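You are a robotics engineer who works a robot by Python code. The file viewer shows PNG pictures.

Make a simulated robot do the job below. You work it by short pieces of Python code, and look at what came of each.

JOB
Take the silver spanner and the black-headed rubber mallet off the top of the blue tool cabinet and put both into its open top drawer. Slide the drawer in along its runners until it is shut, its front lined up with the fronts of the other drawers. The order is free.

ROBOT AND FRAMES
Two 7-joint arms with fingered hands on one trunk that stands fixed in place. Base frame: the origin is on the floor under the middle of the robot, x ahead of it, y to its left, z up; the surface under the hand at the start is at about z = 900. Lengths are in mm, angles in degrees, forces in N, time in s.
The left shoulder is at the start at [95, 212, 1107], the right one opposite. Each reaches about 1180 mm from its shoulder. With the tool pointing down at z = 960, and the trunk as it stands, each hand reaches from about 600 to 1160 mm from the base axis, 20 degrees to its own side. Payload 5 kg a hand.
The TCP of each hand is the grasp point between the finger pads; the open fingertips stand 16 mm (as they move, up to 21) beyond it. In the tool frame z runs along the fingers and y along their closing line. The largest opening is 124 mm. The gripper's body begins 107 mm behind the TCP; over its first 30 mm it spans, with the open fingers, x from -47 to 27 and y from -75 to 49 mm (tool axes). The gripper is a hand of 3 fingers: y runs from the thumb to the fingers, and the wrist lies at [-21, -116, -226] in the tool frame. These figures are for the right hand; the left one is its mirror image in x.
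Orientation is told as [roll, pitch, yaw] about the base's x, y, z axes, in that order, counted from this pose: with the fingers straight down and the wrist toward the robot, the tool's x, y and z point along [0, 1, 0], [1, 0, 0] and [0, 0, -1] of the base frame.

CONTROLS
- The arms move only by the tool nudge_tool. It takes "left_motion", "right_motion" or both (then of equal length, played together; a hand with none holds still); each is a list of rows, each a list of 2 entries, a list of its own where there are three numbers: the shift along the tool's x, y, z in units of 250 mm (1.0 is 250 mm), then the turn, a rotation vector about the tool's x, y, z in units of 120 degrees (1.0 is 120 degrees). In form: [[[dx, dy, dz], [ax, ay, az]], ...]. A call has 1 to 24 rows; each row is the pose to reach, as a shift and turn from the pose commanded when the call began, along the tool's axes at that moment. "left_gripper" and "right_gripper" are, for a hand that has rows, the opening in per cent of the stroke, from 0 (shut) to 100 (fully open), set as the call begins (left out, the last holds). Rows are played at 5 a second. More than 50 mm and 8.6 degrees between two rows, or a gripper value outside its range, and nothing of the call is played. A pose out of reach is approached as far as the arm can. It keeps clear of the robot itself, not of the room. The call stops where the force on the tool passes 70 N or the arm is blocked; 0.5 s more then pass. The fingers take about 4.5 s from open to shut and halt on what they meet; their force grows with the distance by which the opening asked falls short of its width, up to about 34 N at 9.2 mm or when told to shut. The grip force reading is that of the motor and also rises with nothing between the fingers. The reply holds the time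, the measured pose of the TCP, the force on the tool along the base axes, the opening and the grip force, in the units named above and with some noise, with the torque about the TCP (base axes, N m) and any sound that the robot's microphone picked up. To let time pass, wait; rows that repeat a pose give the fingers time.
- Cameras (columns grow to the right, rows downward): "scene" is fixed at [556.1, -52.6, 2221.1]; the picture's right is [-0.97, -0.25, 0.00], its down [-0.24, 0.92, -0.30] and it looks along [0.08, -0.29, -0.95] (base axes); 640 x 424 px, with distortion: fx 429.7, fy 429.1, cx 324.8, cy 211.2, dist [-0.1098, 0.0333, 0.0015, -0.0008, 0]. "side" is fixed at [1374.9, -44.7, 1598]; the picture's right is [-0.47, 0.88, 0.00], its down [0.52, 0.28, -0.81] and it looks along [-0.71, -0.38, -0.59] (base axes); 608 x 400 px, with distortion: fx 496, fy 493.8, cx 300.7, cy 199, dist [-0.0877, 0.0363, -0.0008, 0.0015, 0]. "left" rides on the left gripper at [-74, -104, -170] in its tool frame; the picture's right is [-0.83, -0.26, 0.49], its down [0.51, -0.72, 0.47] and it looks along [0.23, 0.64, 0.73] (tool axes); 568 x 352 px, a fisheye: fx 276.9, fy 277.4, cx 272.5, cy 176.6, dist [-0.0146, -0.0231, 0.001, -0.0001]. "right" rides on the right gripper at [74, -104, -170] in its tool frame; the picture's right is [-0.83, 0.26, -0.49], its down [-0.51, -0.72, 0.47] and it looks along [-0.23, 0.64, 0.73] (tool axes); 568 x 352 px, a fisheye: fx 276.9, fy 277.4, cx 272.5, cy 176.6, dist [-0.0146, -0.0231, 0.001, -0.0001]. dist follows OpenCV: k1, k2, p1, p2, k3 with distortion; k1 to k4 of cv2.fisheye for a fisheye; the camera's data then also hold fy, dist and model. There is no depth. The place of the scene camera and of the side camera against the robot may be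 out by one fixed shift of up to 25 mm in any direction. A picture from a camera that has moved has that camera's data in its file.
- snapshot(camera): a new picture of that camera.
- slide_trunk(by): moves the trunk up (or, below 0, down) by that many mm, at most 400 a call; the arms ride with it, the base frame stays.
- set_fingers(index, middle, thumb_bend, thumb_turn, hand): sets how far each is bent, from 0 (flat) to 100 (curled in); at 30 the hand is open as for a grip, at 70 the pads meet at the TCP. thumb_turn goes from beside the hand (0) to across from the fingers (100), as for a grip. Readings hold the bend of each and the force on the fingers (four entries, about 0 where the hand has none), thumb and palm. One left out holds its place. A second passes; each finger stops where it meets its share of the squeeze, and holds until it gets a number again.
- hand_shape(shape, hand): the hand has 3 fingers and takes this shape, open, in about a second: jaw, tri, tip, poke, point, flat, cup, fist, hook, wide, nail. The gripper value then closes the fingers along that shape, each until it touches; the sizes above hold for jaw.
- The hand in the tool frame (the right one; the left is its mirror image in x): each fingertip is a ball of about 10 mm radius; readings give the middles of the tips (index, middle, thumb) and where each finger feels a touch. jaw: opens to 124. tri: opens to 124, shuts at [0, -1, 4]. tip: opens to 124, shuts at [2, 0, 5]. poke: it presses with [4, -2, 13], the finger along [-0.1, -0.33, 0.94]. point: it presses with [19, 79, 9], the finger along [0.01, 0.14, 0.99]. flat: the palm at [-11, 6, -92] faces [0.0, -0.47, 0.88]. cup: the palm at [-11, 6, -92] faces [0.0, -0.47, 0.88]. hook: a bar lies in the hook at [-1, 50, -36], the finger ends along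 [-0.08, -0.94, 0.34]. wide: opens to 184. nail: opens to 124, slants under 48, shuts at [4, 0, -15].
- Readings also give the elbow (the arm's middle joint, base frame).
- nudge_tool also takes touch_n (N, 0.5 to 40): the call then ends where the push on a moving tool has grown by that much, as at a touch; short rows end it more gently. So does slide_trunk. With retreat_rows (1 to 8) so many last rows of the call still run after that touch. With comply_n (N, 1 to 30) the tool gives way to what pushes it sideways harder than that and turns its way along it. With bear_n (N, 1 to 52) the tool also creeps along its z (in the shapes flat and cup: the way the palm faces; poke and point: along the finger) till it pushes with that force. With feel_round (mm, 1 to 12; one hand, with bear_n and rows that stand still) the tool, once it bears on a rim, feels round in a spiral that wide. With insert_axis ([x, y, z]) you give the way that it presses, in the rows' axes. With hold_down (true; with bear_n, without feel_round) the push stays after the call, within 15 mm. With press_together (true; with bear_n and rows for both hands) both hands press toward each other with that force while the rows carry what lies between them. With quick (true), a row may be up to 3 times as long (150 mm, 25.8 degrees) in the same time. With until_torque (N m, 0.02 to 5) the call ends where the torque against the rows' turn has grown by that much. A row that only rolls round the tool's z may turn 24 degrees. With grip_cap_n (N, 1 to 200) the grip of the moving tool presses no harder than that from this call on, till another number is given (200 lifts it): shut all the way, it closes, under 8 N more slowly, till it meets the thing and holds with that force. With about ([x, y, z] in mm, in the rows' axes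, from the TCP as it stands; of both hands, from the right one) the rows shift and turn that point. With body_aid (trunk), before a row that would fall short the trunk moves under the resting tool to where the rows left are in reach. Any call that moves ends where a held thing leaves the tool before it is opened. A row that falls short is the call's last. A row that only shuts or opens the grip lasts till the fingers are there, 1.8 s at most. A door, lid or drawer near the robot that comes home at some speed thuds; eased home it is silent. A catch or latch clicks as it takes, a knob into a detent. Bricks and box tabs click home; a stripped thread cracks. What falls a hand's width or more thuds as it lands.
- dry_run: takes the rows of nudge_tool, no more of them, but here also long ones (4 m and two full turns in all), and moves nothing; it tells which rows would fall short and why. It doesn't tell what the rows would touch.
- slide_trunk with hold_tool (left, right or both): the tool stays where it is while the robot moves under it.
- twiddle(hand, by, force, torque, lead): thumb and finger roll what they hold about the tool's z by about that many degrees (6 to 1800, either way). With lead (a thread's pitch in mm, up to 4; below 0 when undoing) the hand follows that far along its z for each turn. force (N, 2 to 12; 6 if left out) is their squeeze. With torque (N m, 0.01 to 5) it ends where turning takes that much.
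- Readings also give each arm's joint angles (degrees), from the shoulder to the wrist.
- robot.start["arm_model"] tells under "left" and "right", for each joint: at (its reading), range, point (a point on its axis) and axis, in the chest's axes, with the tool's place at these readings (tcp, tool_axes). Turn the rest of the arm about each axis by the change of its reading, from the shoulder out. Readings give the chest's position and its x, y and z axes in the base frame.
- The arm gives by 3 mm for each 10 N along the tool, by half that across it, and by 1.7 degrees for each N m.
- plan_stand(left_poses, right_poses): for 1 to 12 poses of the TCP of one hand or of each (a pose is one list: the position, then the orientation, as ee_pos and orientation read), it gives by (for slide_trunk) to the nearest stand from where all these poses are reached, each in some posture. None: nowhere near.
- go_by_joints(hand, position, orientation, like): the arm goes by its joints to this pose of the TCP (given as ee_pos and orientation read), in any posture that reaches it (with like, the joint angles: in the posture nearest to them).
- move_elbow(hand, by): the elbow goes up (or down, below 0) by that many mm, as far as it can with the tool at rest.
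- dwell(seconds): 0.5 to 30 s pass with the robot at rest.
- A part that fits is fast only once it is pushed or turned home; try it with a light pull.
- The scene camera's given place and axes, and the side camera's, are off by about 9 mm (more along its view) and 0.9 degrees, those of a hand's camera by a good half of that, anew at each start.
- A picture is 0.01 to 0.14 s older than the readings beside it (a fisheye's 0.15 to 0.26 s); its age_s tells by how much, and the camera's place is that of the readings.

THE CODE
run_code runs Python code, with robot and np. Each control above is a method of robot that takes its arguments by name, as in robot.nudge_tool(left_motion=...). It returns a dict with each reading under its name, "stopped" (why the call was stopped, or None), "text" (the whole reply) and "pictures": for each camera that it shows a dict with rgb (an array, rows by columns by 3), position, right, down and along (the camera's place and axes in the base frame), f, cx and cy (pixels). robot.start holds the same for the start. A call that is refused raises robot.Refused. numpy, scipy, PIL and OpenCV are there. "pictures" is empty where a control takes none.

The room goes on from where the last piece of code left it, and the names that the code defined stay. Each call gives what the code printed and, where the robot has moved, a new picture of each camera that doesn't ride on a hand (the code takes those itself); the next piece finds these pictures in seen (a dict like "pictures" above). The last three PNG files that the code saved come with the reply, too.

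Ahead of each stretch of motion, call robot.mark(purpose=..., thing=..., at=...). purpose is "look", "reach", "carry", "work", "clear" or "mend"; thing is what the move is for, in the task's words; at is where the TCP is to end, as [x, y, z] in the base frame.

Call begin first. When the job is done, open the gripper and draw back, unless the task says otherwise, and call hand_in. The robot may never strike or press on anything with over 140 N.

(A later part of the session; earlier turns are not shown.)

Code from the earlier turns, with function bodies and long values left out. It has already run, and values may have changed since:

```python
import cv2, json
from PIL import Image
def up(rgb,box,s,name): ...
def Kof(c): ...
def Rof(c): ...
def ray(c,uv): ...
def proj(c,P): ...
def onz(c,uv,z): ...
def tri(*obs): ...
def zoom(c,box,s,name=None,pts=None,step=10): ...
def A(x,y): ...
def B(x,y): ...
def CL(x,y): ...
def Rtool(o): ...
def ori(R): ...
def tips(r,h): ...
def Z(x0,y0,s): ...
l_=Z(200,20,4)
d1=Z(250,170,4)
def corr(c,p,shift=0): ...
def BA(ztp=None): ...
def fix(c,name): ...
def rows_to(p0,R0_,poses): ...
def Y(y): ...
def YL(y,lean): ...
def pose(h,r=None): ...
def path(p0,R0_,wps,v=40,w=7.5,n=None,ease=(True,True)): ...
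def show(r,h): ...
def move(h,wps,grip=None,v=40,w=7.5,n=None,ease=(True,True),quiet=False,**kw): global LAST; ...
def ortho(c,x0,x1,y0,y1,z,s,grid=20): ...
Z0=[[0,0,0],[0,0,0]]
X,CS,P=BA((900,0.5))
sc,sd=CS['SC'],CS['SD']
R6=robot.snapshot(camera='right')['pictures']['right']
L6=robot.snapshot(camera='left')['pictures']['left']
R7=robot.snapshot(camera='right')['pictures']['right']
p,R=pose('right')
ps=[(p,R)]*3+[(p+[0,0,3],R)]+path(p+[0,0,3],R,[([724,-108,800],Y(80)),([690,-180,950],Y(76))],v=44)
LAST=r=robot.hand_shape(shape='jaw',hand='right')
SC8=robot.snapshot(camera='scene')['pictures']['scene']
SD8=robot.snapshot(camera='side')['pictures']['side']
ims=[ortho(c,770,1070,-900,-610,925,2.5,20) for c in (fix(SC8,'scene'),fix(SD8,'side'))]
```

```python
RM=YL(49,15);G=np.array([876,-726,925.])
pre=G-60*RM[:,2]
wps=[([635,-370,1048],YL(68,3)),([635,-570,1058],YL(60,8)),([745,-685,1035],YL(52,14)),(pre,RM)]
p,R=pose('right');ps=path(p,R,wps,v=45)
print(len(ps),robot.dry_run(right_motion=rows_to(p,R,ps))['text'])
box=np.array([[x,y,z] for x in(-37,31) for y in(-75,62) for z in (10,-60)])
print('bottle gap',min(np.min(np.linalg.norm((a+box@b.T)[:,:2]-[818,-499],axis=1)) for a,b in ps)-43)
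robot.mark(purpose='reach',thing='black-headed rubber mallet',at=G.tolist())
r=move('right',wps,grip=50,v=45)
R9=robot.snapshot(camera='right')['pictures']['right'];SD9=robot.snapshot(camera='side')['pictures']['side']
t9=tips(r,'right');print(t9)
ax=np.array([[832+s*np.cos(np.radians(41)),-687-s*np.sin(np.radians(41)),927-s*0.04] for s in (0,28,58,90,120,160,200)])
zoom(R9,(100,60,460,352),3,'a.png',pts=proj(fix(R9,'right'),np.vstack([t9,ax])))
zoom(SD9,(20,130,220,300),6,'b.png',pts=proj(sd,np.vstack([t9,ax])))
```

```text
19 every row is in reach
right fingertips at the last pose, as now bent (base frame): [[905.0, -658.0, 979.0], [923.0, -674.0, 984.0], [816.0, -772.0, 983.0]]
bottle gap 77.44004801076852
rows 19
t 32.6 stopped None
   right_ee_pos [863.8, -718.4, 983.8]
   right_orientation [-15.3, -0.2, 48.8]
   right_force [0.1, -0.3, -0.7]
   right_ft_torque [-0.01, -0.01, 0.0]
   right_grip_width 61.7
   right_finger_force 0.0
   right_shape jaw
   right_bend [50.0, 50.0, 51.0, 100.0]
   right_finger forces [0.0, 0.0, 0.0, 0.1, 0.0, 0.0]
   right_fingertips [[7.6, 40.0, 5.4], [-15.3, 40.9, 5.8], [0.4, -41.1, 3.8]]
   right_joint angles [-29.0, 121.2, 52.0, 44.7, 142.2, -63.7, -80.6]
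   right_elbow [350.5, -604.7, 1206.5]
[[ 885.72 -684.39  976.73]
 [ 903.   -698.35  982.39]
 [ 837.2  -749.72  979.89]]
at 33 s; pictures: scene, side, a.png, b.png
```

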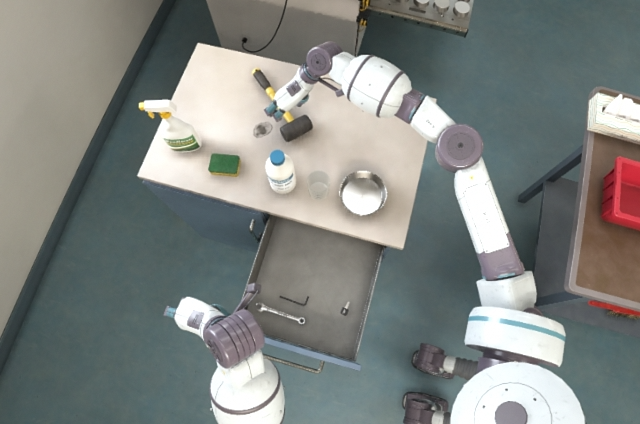

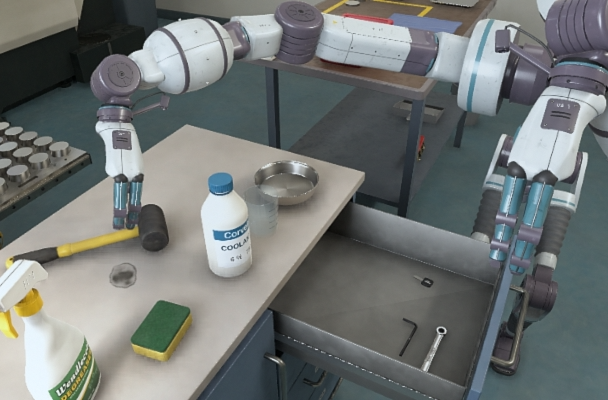

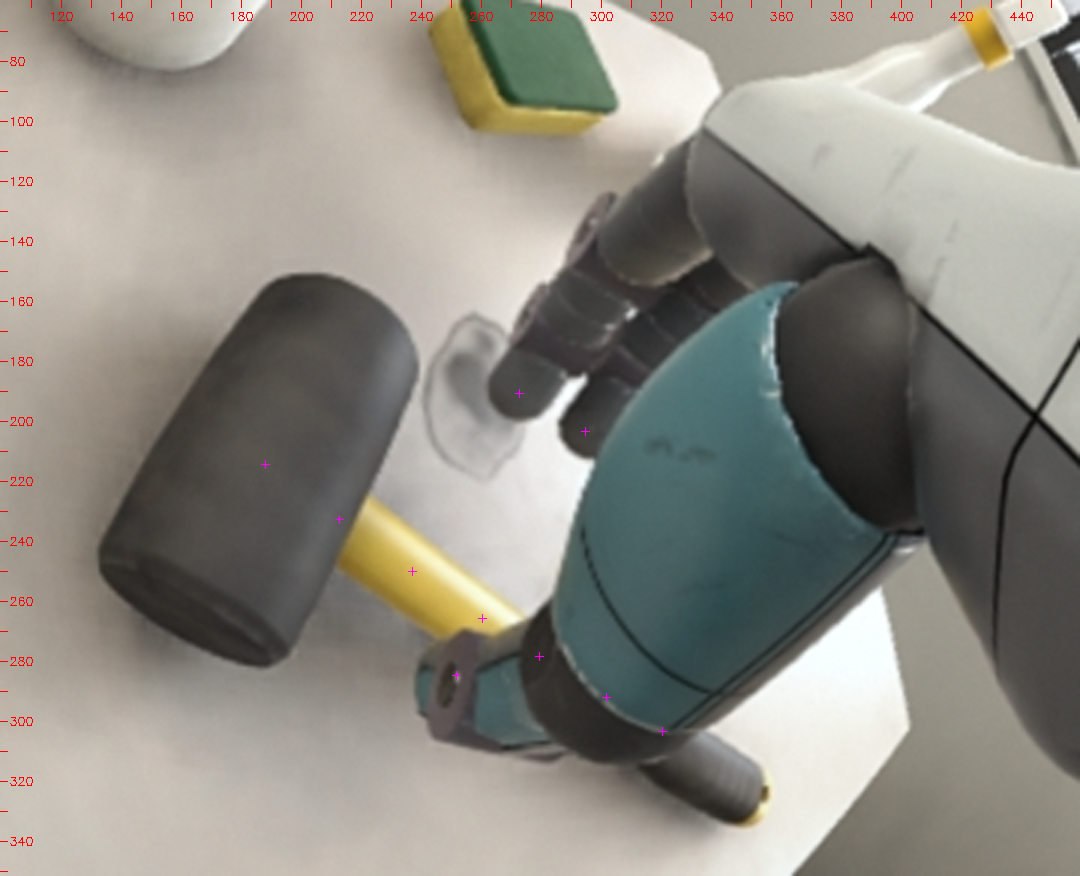

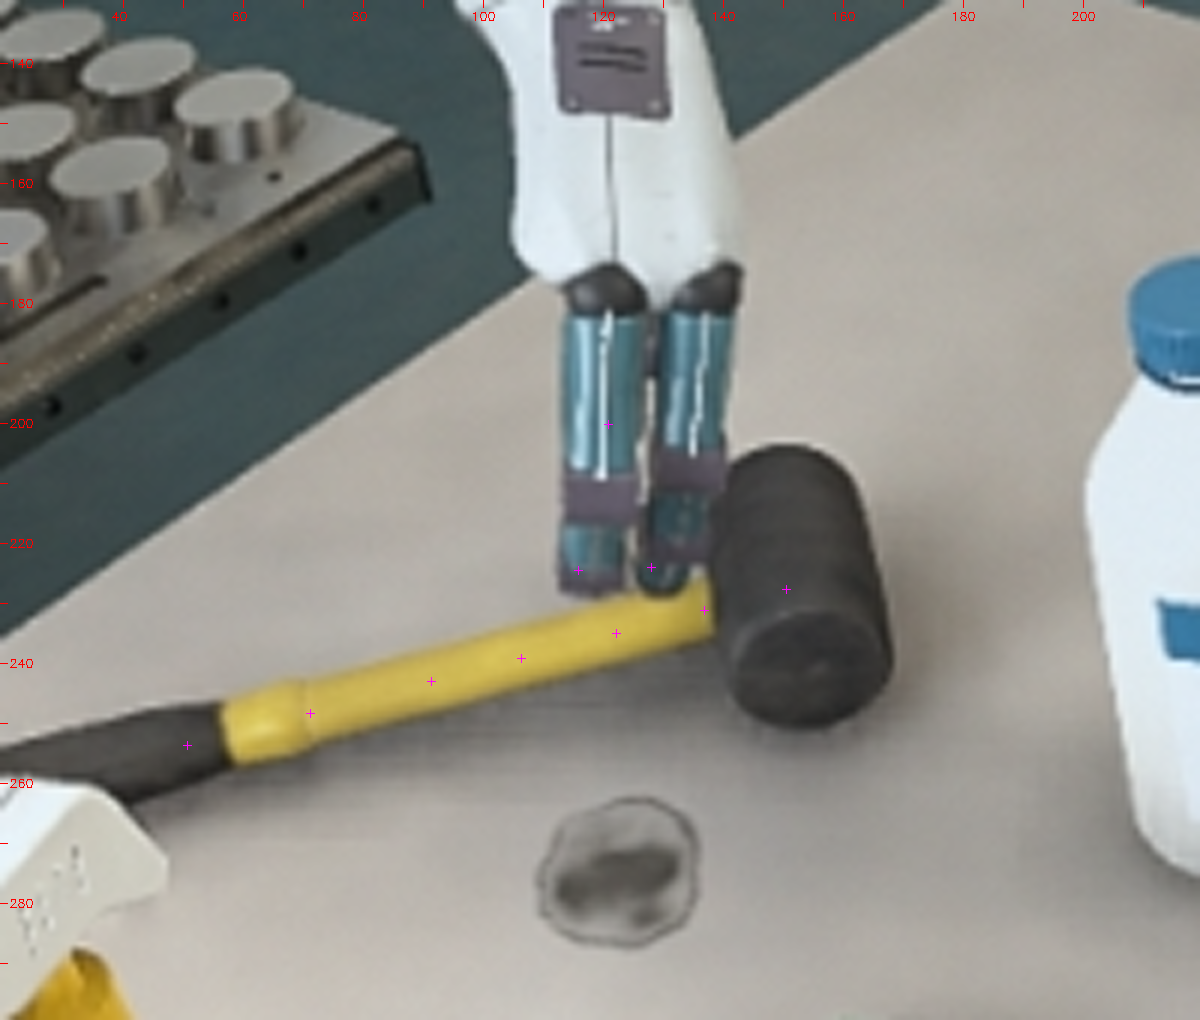

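```python
G=np.array([876,-725.5,922.])
r=move('right',[(G,RM)],v=16,grip=38)
if r['stopped'] is None and np.linalg.norm(r['right_force'])<4:
    LAST=r=robot.nudge_tool(right_motion=[Z0]*3,right_gripper=0,grip_cap_n=200)
    show(r,'right')
R10=robot.snapshot(camera='right')['pictures']['right'];SD10=robot.snapshot(camera='side')['pictures']['side']
zoom(R10,(100,60,460,352),3,'a.png');zoom(SD10,(20,130,220,300),5,'b.png')
```

```text
rows 6
t 34.3 stopped None
   right_ee_pos [874.9, -725.3, 922.9]
   right_orientation [-15.0, 0.3, 48.9]
   right_force [-0.3, -0.4, 0.7]
   right_ft_torque [0.0, 0.04, -0.01]
   right_grip_width 47.4
   right_finger_force 0.1
   right_shape jaw
   right_bend [55.0, 55.0, 55.0, 100.0]
   right_finger forces [0.1, 0.1, 0.0, 0.1, 0.0, 0.0]
   right_fingertips [[7.9, 33.4, 5.3], [-15.1, 32.8, 5.2], [-0.1, -35.7, 2.3]]
   right_joint angles [-37.6, 122.2, 57.5, 40.7, 142.7, -62.3, -84.0]
   right_elbow [369.2, -600.7, 1172.6]
t 37.2 stopped None
   right_ee_pos [875.0, -724.0, 922.8]
   right_orientation [-15.1, 0.4, 49.1]
   right_force [-0.5, -1.1, 0.3]
   right_mean force [-0.23, 0.12, -0.02]
   right_ft_torque [-0.11, -0.03, 0.07]
   right_grip_width 14.0
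   right_finger_force 33.8
   right_shape jaw
   right_bend [68.0, 66.0, 64.0, 100.0]
   right_finger forces [20.0, 12.7, 0.1, 0.1, 30.5, 0.0]
   right_fingertips [[6.4, 13.8, 4.2], [-15.7, 16.7, 5.0], [-0.2, -20.3, 2.9]]
   right_touch [[4.2, 9.8, -1.2], [-15.7, 9.9, 4.7], [-0.9, -12.5, 1.2]]
   right_joint angles [-37.6, 122.3, 57.4, 40.8, 142.6, -62.2, -84.1]
   right_elbow [369.2, -600.7, 1172.6]
at 37 s; pictures: scene, side, a.png, b.png
```

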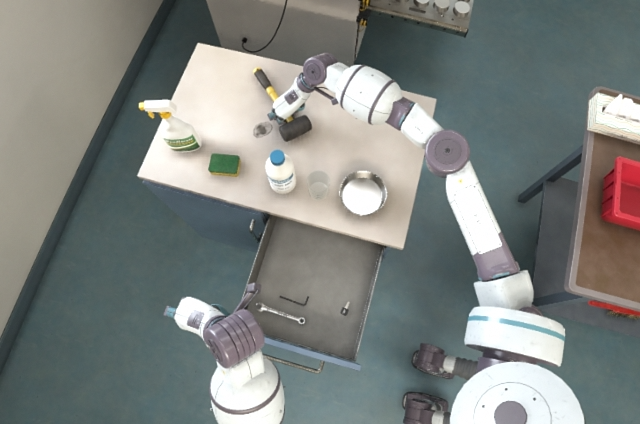

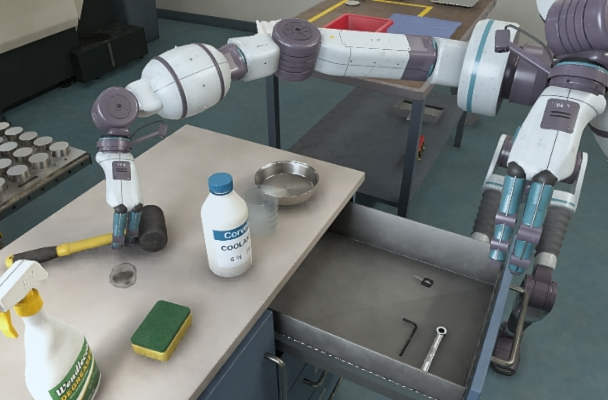

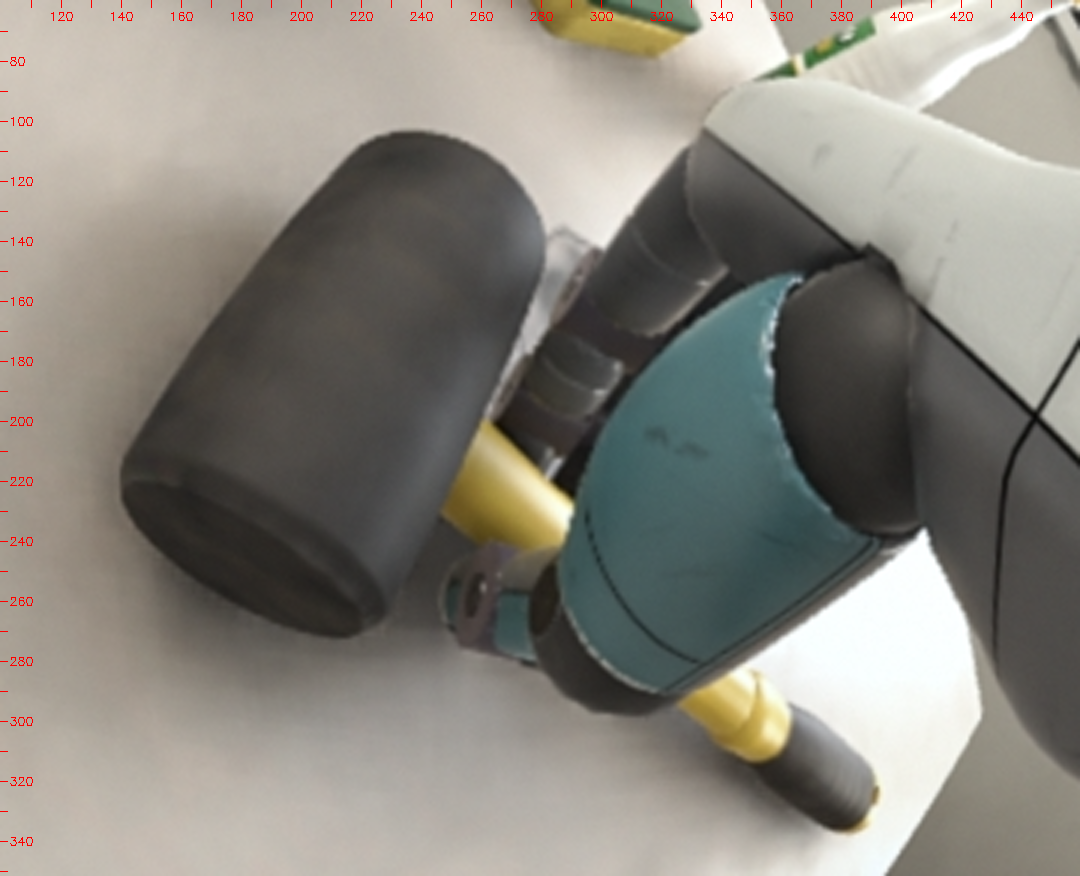

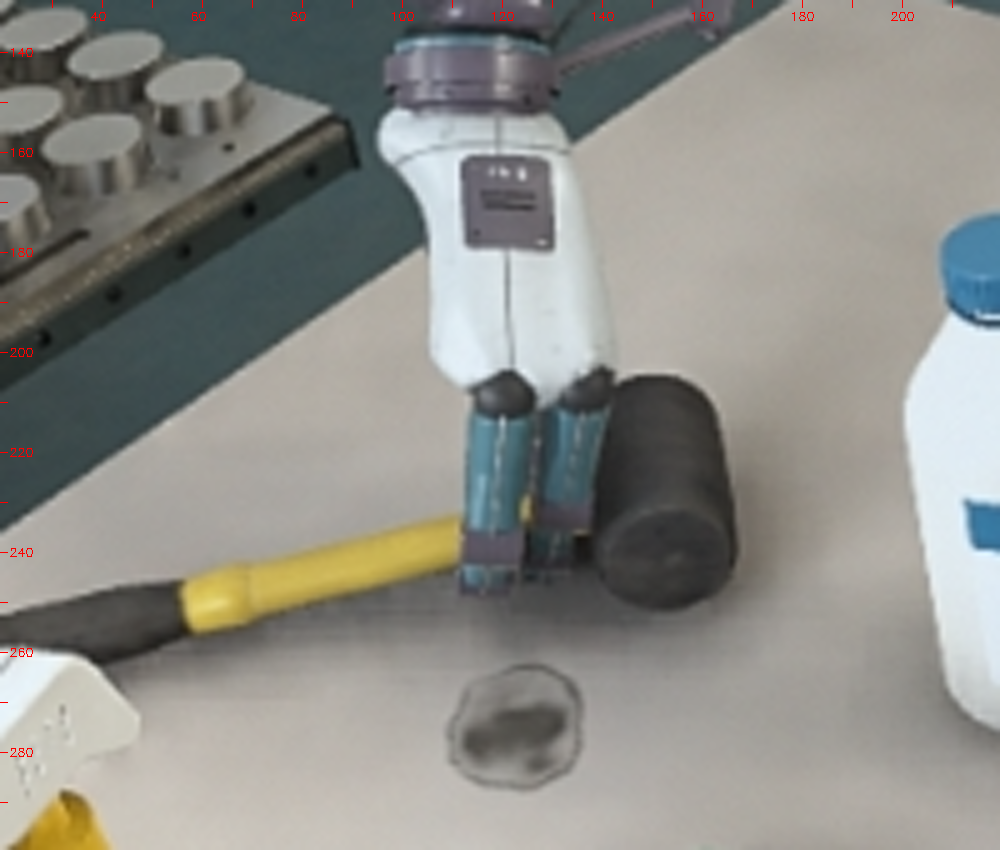

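```python
robot.mark(purpose='carry',thing='black-headed rubber mallet',at=[572,-140,747])
r=move('right',[([873,-723,945],RM),([858,-718,985],RM)],v=14)
R11=robot.snapshot(camera='right')['pictures']['right'];SD11=robot.snapshot(camera='side')['pictures']['side'];SC11=robot.snapshot(camera='scene')['pictures']['scene']
zoom(R11,(100,60,460,352),3,'a.png');zoom(SD11,(0,130,220,300),5,'b.png');zoom(SC11,(230,30,360,160),7,'c.png')
```

```text
rows 7
t 39.4 stopped None
   right_ee_pos [859.3, -717.7, 985.7]
   right_orientation [-14.9, -0.4, 49.0]
   right_force [0.4, 0.0, -4.3]
   right_ft_torque [-0.05, -0.04, -0.06]
   right_grip_width 13.1
   right_finger_force 34.0
   right_shape jaw
   right_bend [68.0, 67.0, 63.0, 100.0]
   right_finger forces [19.0, 13.7, 0.0, 0.0, 33.4, 0.0]
   right_fingertips [[6.4, 13.8, 4.2], [-17.0, 15.7, 3.8], [1.0, -20.5, 2.6]]
   right_touch [[5.1, 10.2, -0.7], [-16.1, 9.2, 4.6], [0.1, -12.7, 2.9]]
   right_joint angles [-30.3, 120.2, 56.5, 45.1, 139.0, -65.0, -79.5]
   right_elbow [344.5, -609.1, 1197.6]
at 39 s; pictures: scene, side, a.png, b.png, c.png
```

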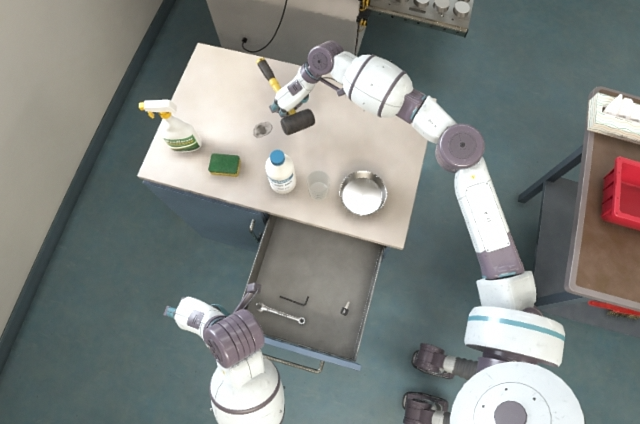

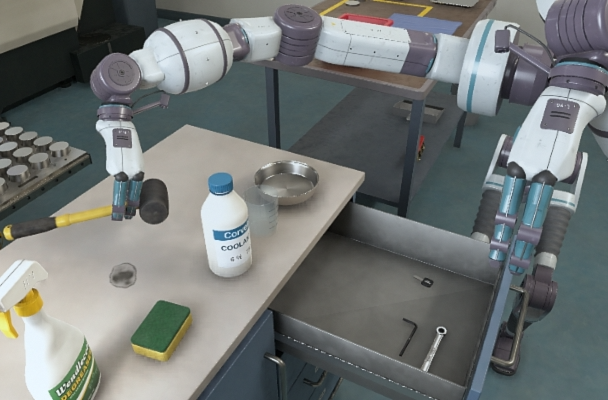

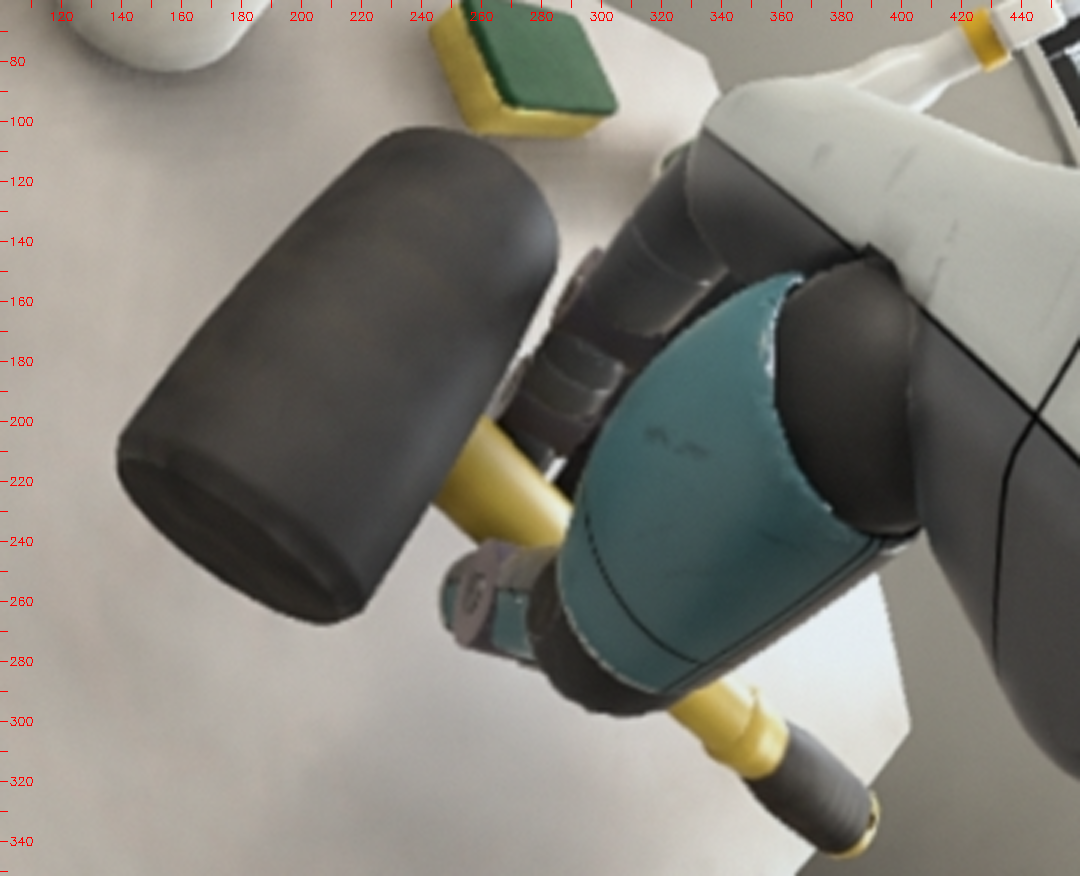

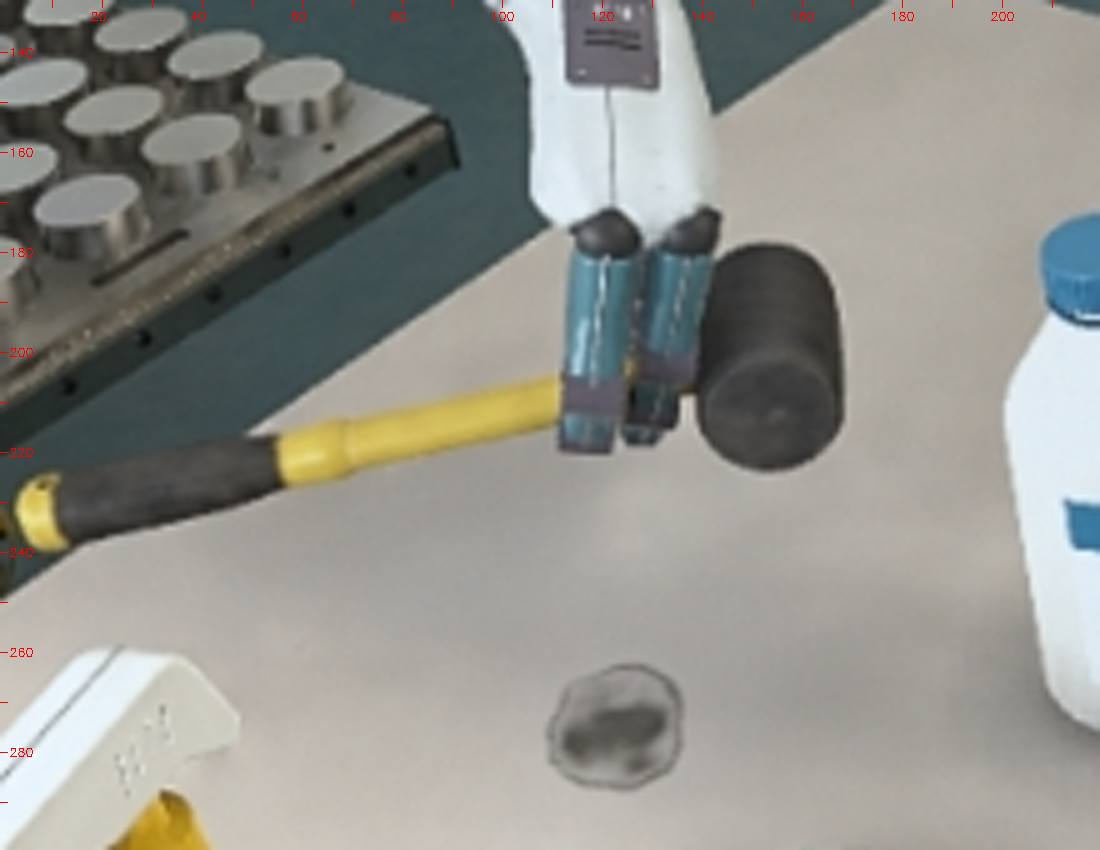

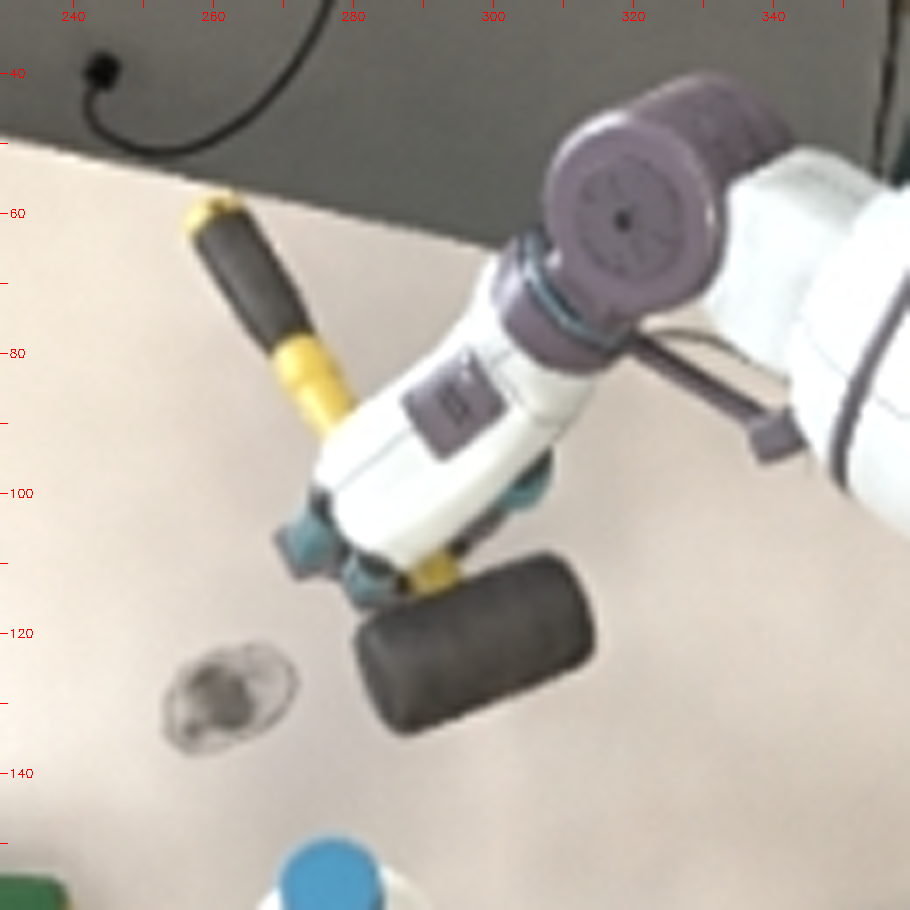

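```python
a_=Z(100,60,3);b_=Z(0,130,5);c_=Z(230,30,7);rc=fix(R11,'right')
H,e1=tri((sc,c_(476,643)),(sd,b_(770,357)),(rc,a_(340,372)));E,e2=tri((sc,c_(205,200)),(sd,b_(20,514)),(rc,a_(866,840)))
C_,e3=tri((sc,c_(291,345)),(sd,b_(277,459)),(rc,a_(772,755)))
print(H,e1,E,e2,C_,e3);d=E-H;print(np.linalg.norm(d),np.degrees(np.arctan2(d[1],d[0])),np.degrees(np.arcsin(d[2]/np.linalg.norm(d))))
p,R=pose('right')
u=d/np.linalg.norm(d);v=np.cross([0,0,1],u);v/=np.linalg.norm(v);w=np.cross(u,v)
head=[H+v*s+28*(np.cos(a)*u+np.sin(a)*w) for s in(-49,0,49) for a in np.linspace(0,6.28,12,endpoint=False)]
hand=[H+d*s+16*(np.cos(a)*v+np.sin(a)*w) for s in np.linspace(.1,1,15) for a in np.linspace(0,6.28,8,endpoint=False)]
MT=(np.array(head+hand)-p)@R; HT=(H-p)@R; ET=(E-p)@R
RP=YL(33,15);PL=np.array([578,-137,747.])
W=PL+MT@RP.T
print('placed head',PL+RP@HT,'end',PL+RP@ET,W.min(0),W.max(0),'cam',PL+RP@[74,-104,-170],'wrist',PL+RP@[-21,-116,-226])
wpsC=[([760,-705,1045],YL(44,15)),([630,-600,1075],YL(35,15)),([590,-400,1070],RP),([578,-170,985],RP),([578,-137,880],RP)]
ps=path(p,R,wpsC,v=42);print(len(ps))
for a,b in ps:
    W=a+MT@b.T
    bot=np.linalg.norm(W[:,:2]-[818,-499],axis=1).min()-43
    gl=np.hypot(np.maximum(np.linalg.norm(W[:,:2]-[699,-500],axis=1)-35,0),np.maximum(W[:,2]-990,0)).min()
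    bw=np.hypot(np.maximum(np.linalg.norm(W[:,:2]-[558,-519],axis=1)-78,0),np.maximum(W[:,2]-945,0)).min()
    tp=np.hypot(np.maximum(W[:,1]+389,0),np.maximum(W[:,2]-900,0)).min()
    print(a.round(0),round(bot),round(gl),round(bw),round(tp),round(W[:,1].max()))
print(robot.dry_run(right_motion=rows_to(p,R,ps[::2]+[ps[-1],(PL,RP)]))['text'])
im=ortho(fix(SC11,'scene'),420,880,-420,60,726,2,40)
for x,y,z in PL+MT@RP.T: cv2.circle(im,(int((x-420)*2),int((60-y)*2)),2,(255,255,0),-1)
for x,y,z in PL+np.array([[8,36,5],[-15,36,5],[0,-36,3]])@RP.T: cv2.circle(im,(int((x-420)*2),int((60-y)*2)),20,(0,255,255),1)
Image.fromarray(im).save('a.png')
```

```text
[ 817.3 -679.3  988. ] [1.8, 1.7, 1.4] [1020.2 -890.2  976. ] [4.2, 3.6, 6.6] [ 952.3 -817.2  981.1] [3.1, 1.9, 4.4]
292.9013827212157 -46.10756196658751 -2.348032072680803
placed head [548.22 -88.5  749.19] end [ 685.07 -347.22  737.88] [ 491.83 -354.7   720.88] [699.21 -40.85 777.5 ] cam [427.88 -96.79 892.05] wrist [ 459.9  -168.13  970.73]
23
[ 848. -717.  994.] 83 141 189 68 -625
[ 824. -716. 1010.] 82 127 174 84 -623
[ 790. -711. 1032.] 85 109 157 106 -617
[ 753. -703. 1047.] 94 95 141 121 -609
[ 718. -687. 1058.] 104 82 123 131 -592
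[ 685. -665. 1066.] 115 71 108 140 -569
[ 655. -637. 1072.] 123 68 102 146 -542
[ 632. -605. 1075.] 128 66 104 149 -508
[ 618. -566. 1075.] 132 68 104 149 -470
[ 608. -527. 1074.] 142 76 103 148 -431
[ 601. -487. 1073.] 131 79 102 147 -391
[ 595. -447. 1072.] 117 71 105 146 -351
[ 591. -406. 1070.] 103 63 105 145 -310
[ 587. -366. 1067.] 87 54 102 142 -270
[ 585. -326. 1059.] 73 44 97 134 -230
[ 583. -287. 1049.] 72 34 93 124 -191
[ 581. -249. 1035.] 83 22 88 110 -152
[ 579. -212. 1018.] 102 42 89 93 -116
[ 578. -179.  994.] 124 72 97 69 -83
[ 578. -156.  961.] 141 94 106 42 -60
[ 578. -144.  922.] 150 106 116 30 -48
[ 578. -139.  894.] 154 111 120 33 -42
[ 578. -137.  880.] 156 113 121 34 -41
every row is in reach
right fingertips at the last pose, as now bent (base frame): [[587.0, -125.0, 741.0], [601.0, -143.0, 747.0], [561.0, -148.0, 743.0]]
at 39 s; pictures: scene, side, a.png
```

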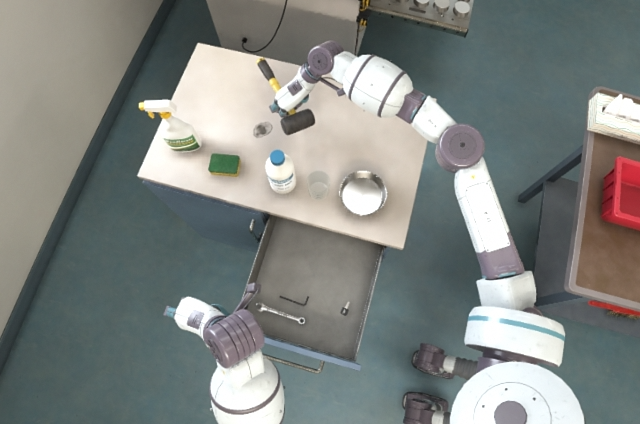

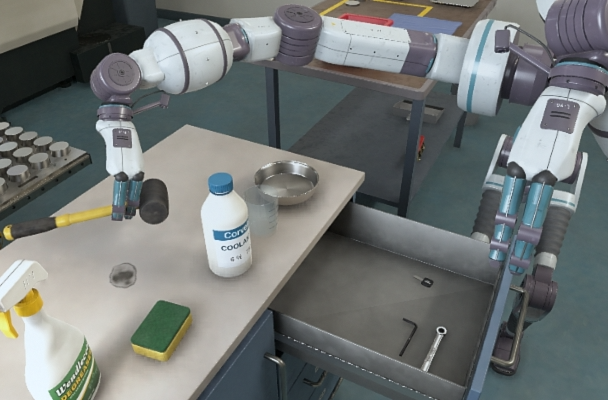

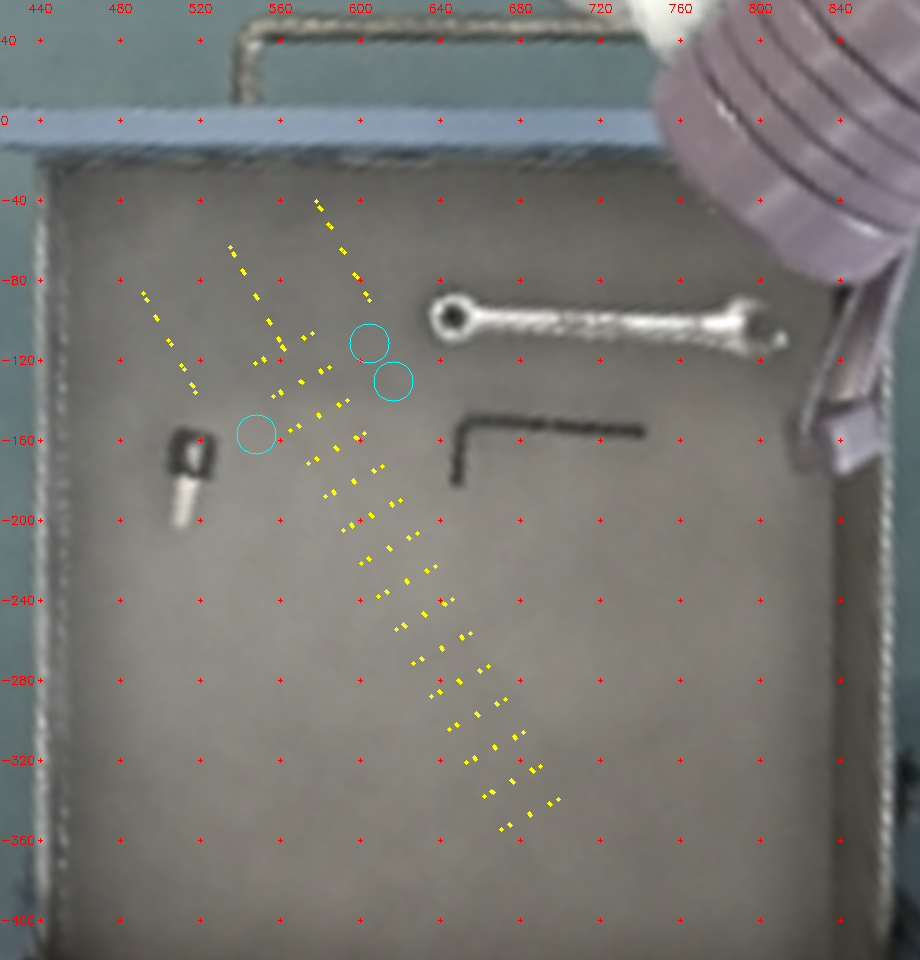

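```python
wpsC=[([760,-705,1050],YL(44,15)),([635,-595,1082],YL(35,15)),([590,-400,1085],RP),([580,-245,1070],RP),([578,-156,1000],RP),([578,-142,905],RP)]
ps=path(p,R,wpsC,v=42);print(len(ps))
g=[]
for a,b in ps:
    W=a+MT@b.T
    g.append([np.linalg.norm(W[:,:2]-[818,-499],axis=1).min()-43,np.hypot(np.maximum(np.linalg.norm(W[:,:2]-[699,-500],axis=1)-35,0),np.maximum(W[:,2]-990,0)).min(),np.hypot(np.maximum(W[:,1]+389,0),np.maximum(W[:,2]-900,0)).min()])
g=np.min(g,0);print(g)
assert g[1]>45 and g[2]>22 and len(ps)<=24
robot.mark(purpose='carry',thing='black-headed rubber mallet',at=[578,-143,748])
r=move('right',wpsC,v=42)
R12=robot.snapshot(camera='right')['pictures']['right'];SD12=robot.snapshot(camera='side')['pictures']['side'];L12=robot.snapshot(camera='left')['pictures']['left']
p,R=pose('right');W=np.array([p+R@HT,p+R@ET])
zoom(R12,(0,0,568,352),2,'a.png',step=20,pts=proj(fix(R12,'right'),W));zoom(SD12,(250,120,560,400),4,'b.png',pts=proj(sd,W))
```

```text
23
[72.58 56.33 29.3 ]
rows 23
t 44.5 stopped None
   right_ee_pos [576.6, -143.2, 904.4]
   right_orientation [-15.0, 0.1, 32.8]
   right_force [-0.7, -0.2, -5.1]
   right_ft_torque [-0.05, -0.05, 0.01]
   right_grip_width 13.4
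   right_finger_force 33.6
   right_shape jaw
   right_bend [68.0, 65.0, 63.0, 100.0]
   right_finger forces [18.8, 15.3, 0.1, 0.1, 33.9, 0.0]
   right_fingertips [[7.2, 13.3, 3.9], [-15.8, 16.7, 5.5], [-1.6, -19.5, 2.4]]
   right_touch [[4.9, 9.9, -1.0], [-16.1, 11.0, 4.4], [-1.5, -11.1, 1.8]]
   right_joint angles [-15.7, 127.8, 50.7, 142.2, 56.6, -58.5, 62.2]
   right_elbow [351.4, -573.9, 1289.2]
at 45 s; pictures: scene, side, a.png, b.png
```

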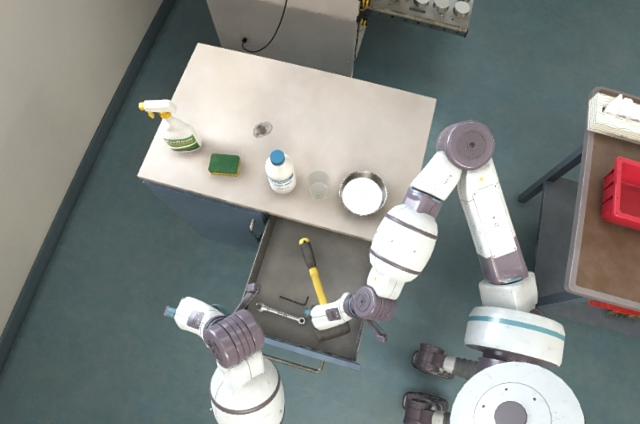

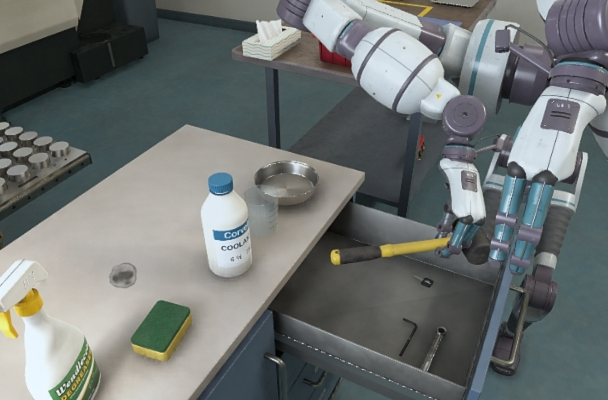

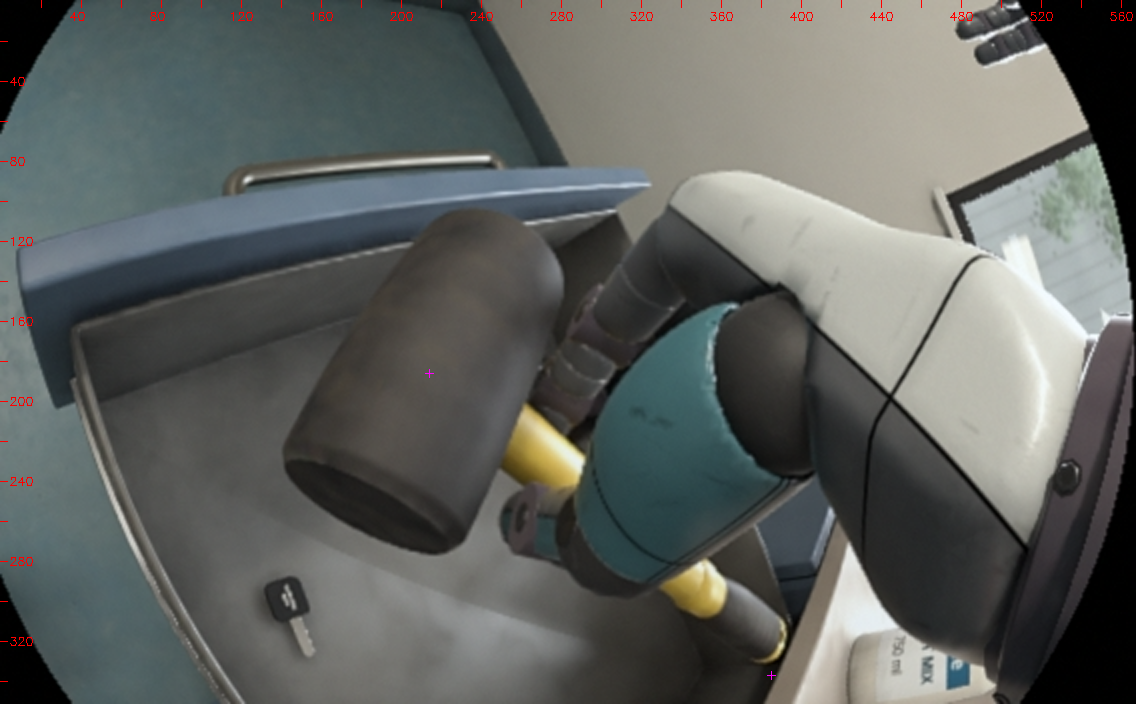

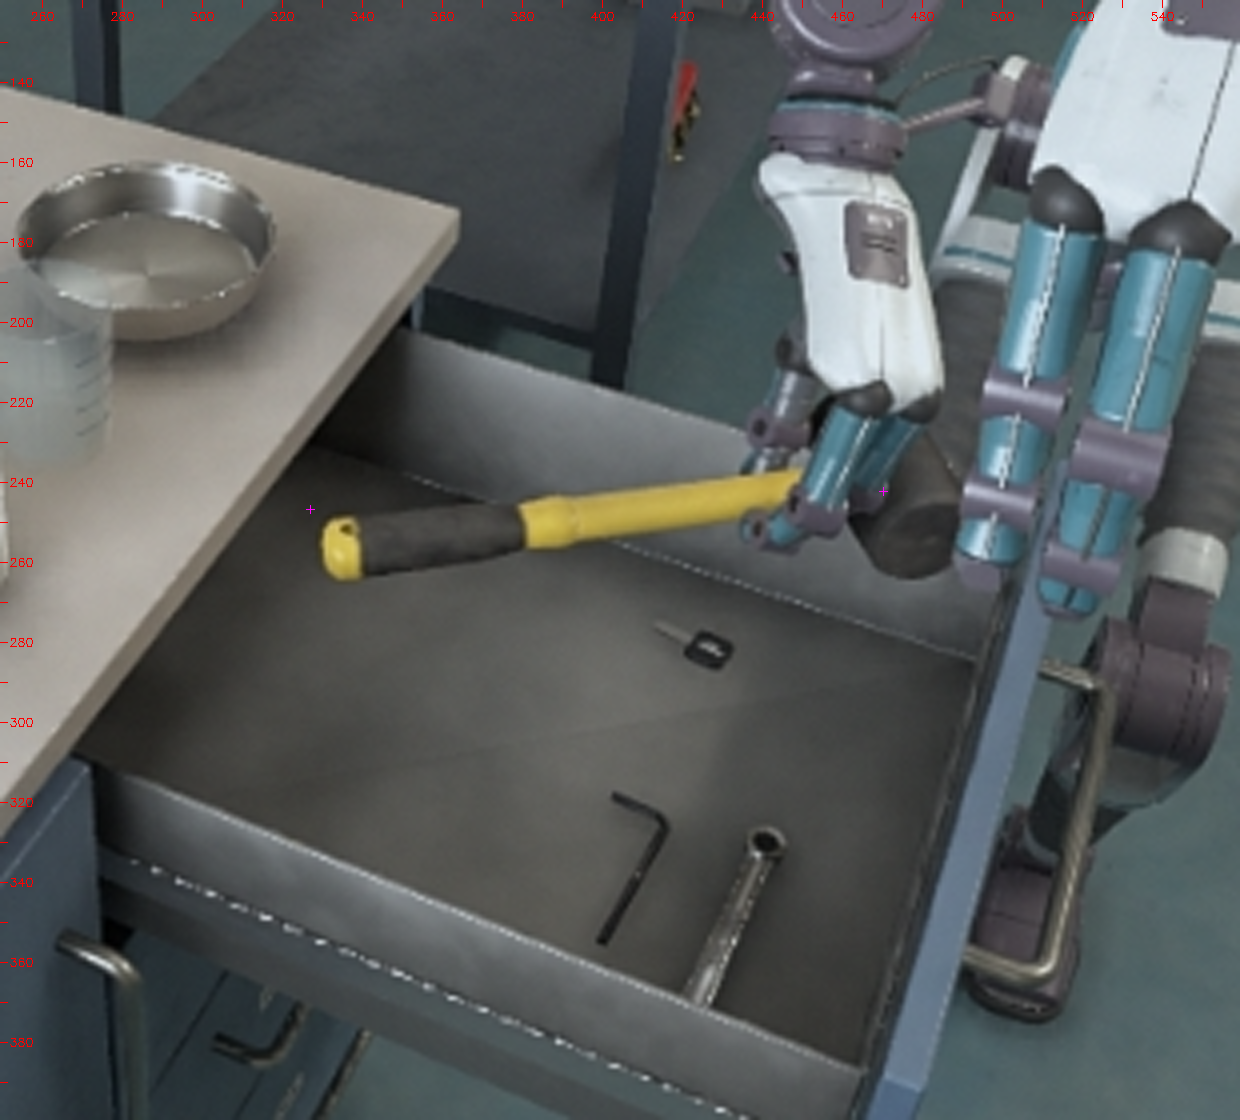

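```python
SC12=seen['scene'];rc=fix(R12,'right');b_=Z(250,120,4)
zoom(SC12,(280,220,400,360),7,'a.png')
C_,e3=tri((sd,b_(524,527)),(rc,B(722,606)),(sc,(312.3,268)));E,e2=tri((sd,b_(327,550)),(rc,B(774,646)),(sc,(303.8,237.8)))
H=p+R@HT;H2=onz(rc,B(424,381),H[2])
print(H,H2,C_,e3,E,e2);d=E-H2;print(np.linalg.norm(d),np.degrees(np.arctan2(d[1],d[0])),np.degrees(np.arcsin(d[2]/np.linalg.norm(d))))
print('handle',tri((rc,B(236,180)),(sc,A(597,1054)),(sd,d1(1103,487))),tri((rc,B(495,158)),(CS['L0'],l_(590,1288)),(sd,d1(1042,770))))
print('front near',onz(rc,B(20,290),870.5),onz(rc,B(18,251),870.5),'inner corner',onz(rc,B(78,328),839))
for yaw in (33,31,29):
    print(robot.dry_run(right_motion=rows_to(p,R,path(p,R,[([580,-143,748],YL(yaw,15))])))['text'])
```

```text
[547.   -94.59 906.59] [543.73 -96.36 906.59] [ 647.7 -254.8  902.5] [5.5, 7.6, 2.3] [ 700.9 -338.6  892.8] [4.2, 4.1, 0.4]
289.08665220733974 -57.023137936394946 -2.733795332244772
handle (array([546.2,  36.8, 823. ]), [0.9, 0.7, 0.3]) (array([742. ,  37. , 825.2]), [1.8, 1.2, 1.4])
front near [428.52 -15.98 870.5 ] [429.54  -1.7  870.5 ] inner corner [450.2  -23.24 839.  ]
every row is in reach
right fingertips at the last pose, as now bent (base frame): [[590.0, -130.0, 742.0], [605.0, -146.0, 747.0], [566.0, -155.0, 745.0]]
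every row is in reach
right fingertips at the last pose, as now bent (base frame): [[590.0, -131.0, 742.0], [605.0, -147.0, 747.0], [566.0, -154.0, 745.0]]
every row is in reach
right fingertips at the last pose, as now bent (base frame): [[590.0, -131.0, 742.0], [604.0, -148.0, 747.0], [565.0, -154.0, 745.0]]
at 45 s; pictures: scene, side, a.png
```

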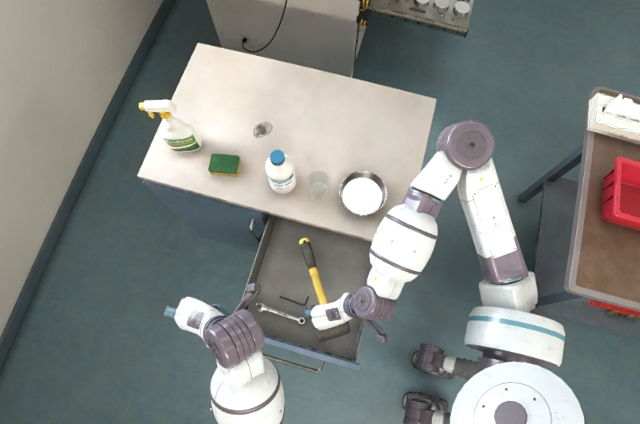

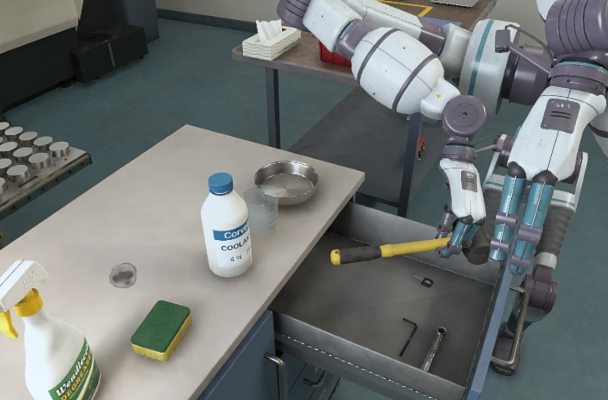

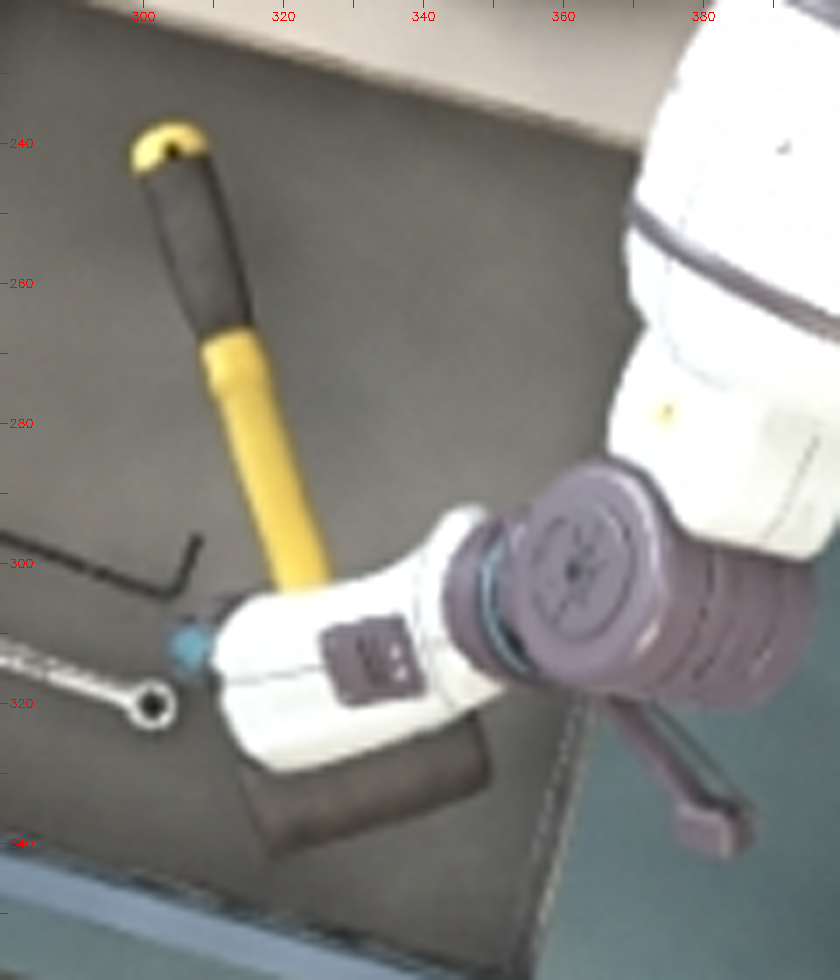

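```python
RP=YL(32,15)
r=move('right',[([581,-141,764],RP)],v=30,quiet=True)
print(r['right_ee_pos'],r['right_force'],r['right_elbow'],r['stopped'],r['right_finger forces'])
if r['stopped'] is None and r['right_force'][2]<-2.5:
    r=move('right',[([581,-141,738],RP)],v=3.5,ease=(False,False),touch_n=4.5)
R13=robot.snapshot(camera='right')['pictures']['right'];SD13=robot.snapshot(camera='side')['pictures']['side']
zoom(R13,(0,0,568,352),2,'a.png',step=20);zoom(SD13,(250,120,560,400),4,'b.png')
```

```text
rows 7
[582.7, -137.1, 762.7] [1.0, 0.7, -4.4] [418.3, -550.3, 1200.9] None [18.9, 15.4, 0.0, 0.0, 33.8, 0.1]
rows 8
t 48.5 stopped stopped in row 8 (right hand): the force on the tool changed by as much as was asked; the commanded pose now lies on the row's line, as far along as the tool got
   right_ee_pos [581.1, -141.5, 744.5]
   right_orientation [-15.1, 0.0, 32.1]
   right_force [0.5, 0.4, -3.3]
   right_ft_torque [-0.13, -0.03, 0.01]
   right_grip_width 13.5
   right_finger_force 34.2
   right_shape jaw
   right_bend [68.0, 65.0, 63.0, 100.0]
   right_finger forces [20.4, 14.9, 0.0, 0.1, 33.4, 0.1]
   right_fingertips [[5.7, 14.1, 4.0], [-15.8, 16.7, 5.5], [-2.5, -18.9, 2.0]]
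   right_touch [[4.5, 10.1, -1.3], [-16.3, 11.0, 4.5], [-1.2, -12.0, 0.1]]
   right_joint angles [-36.1, 131.5, 46.0, 138.6, 29.5, -59.6, 75.3]
   right_elbow [419.6, -553.8, 1191.4]
at 49 s; pictures: scene, side, a.png, b.png
```

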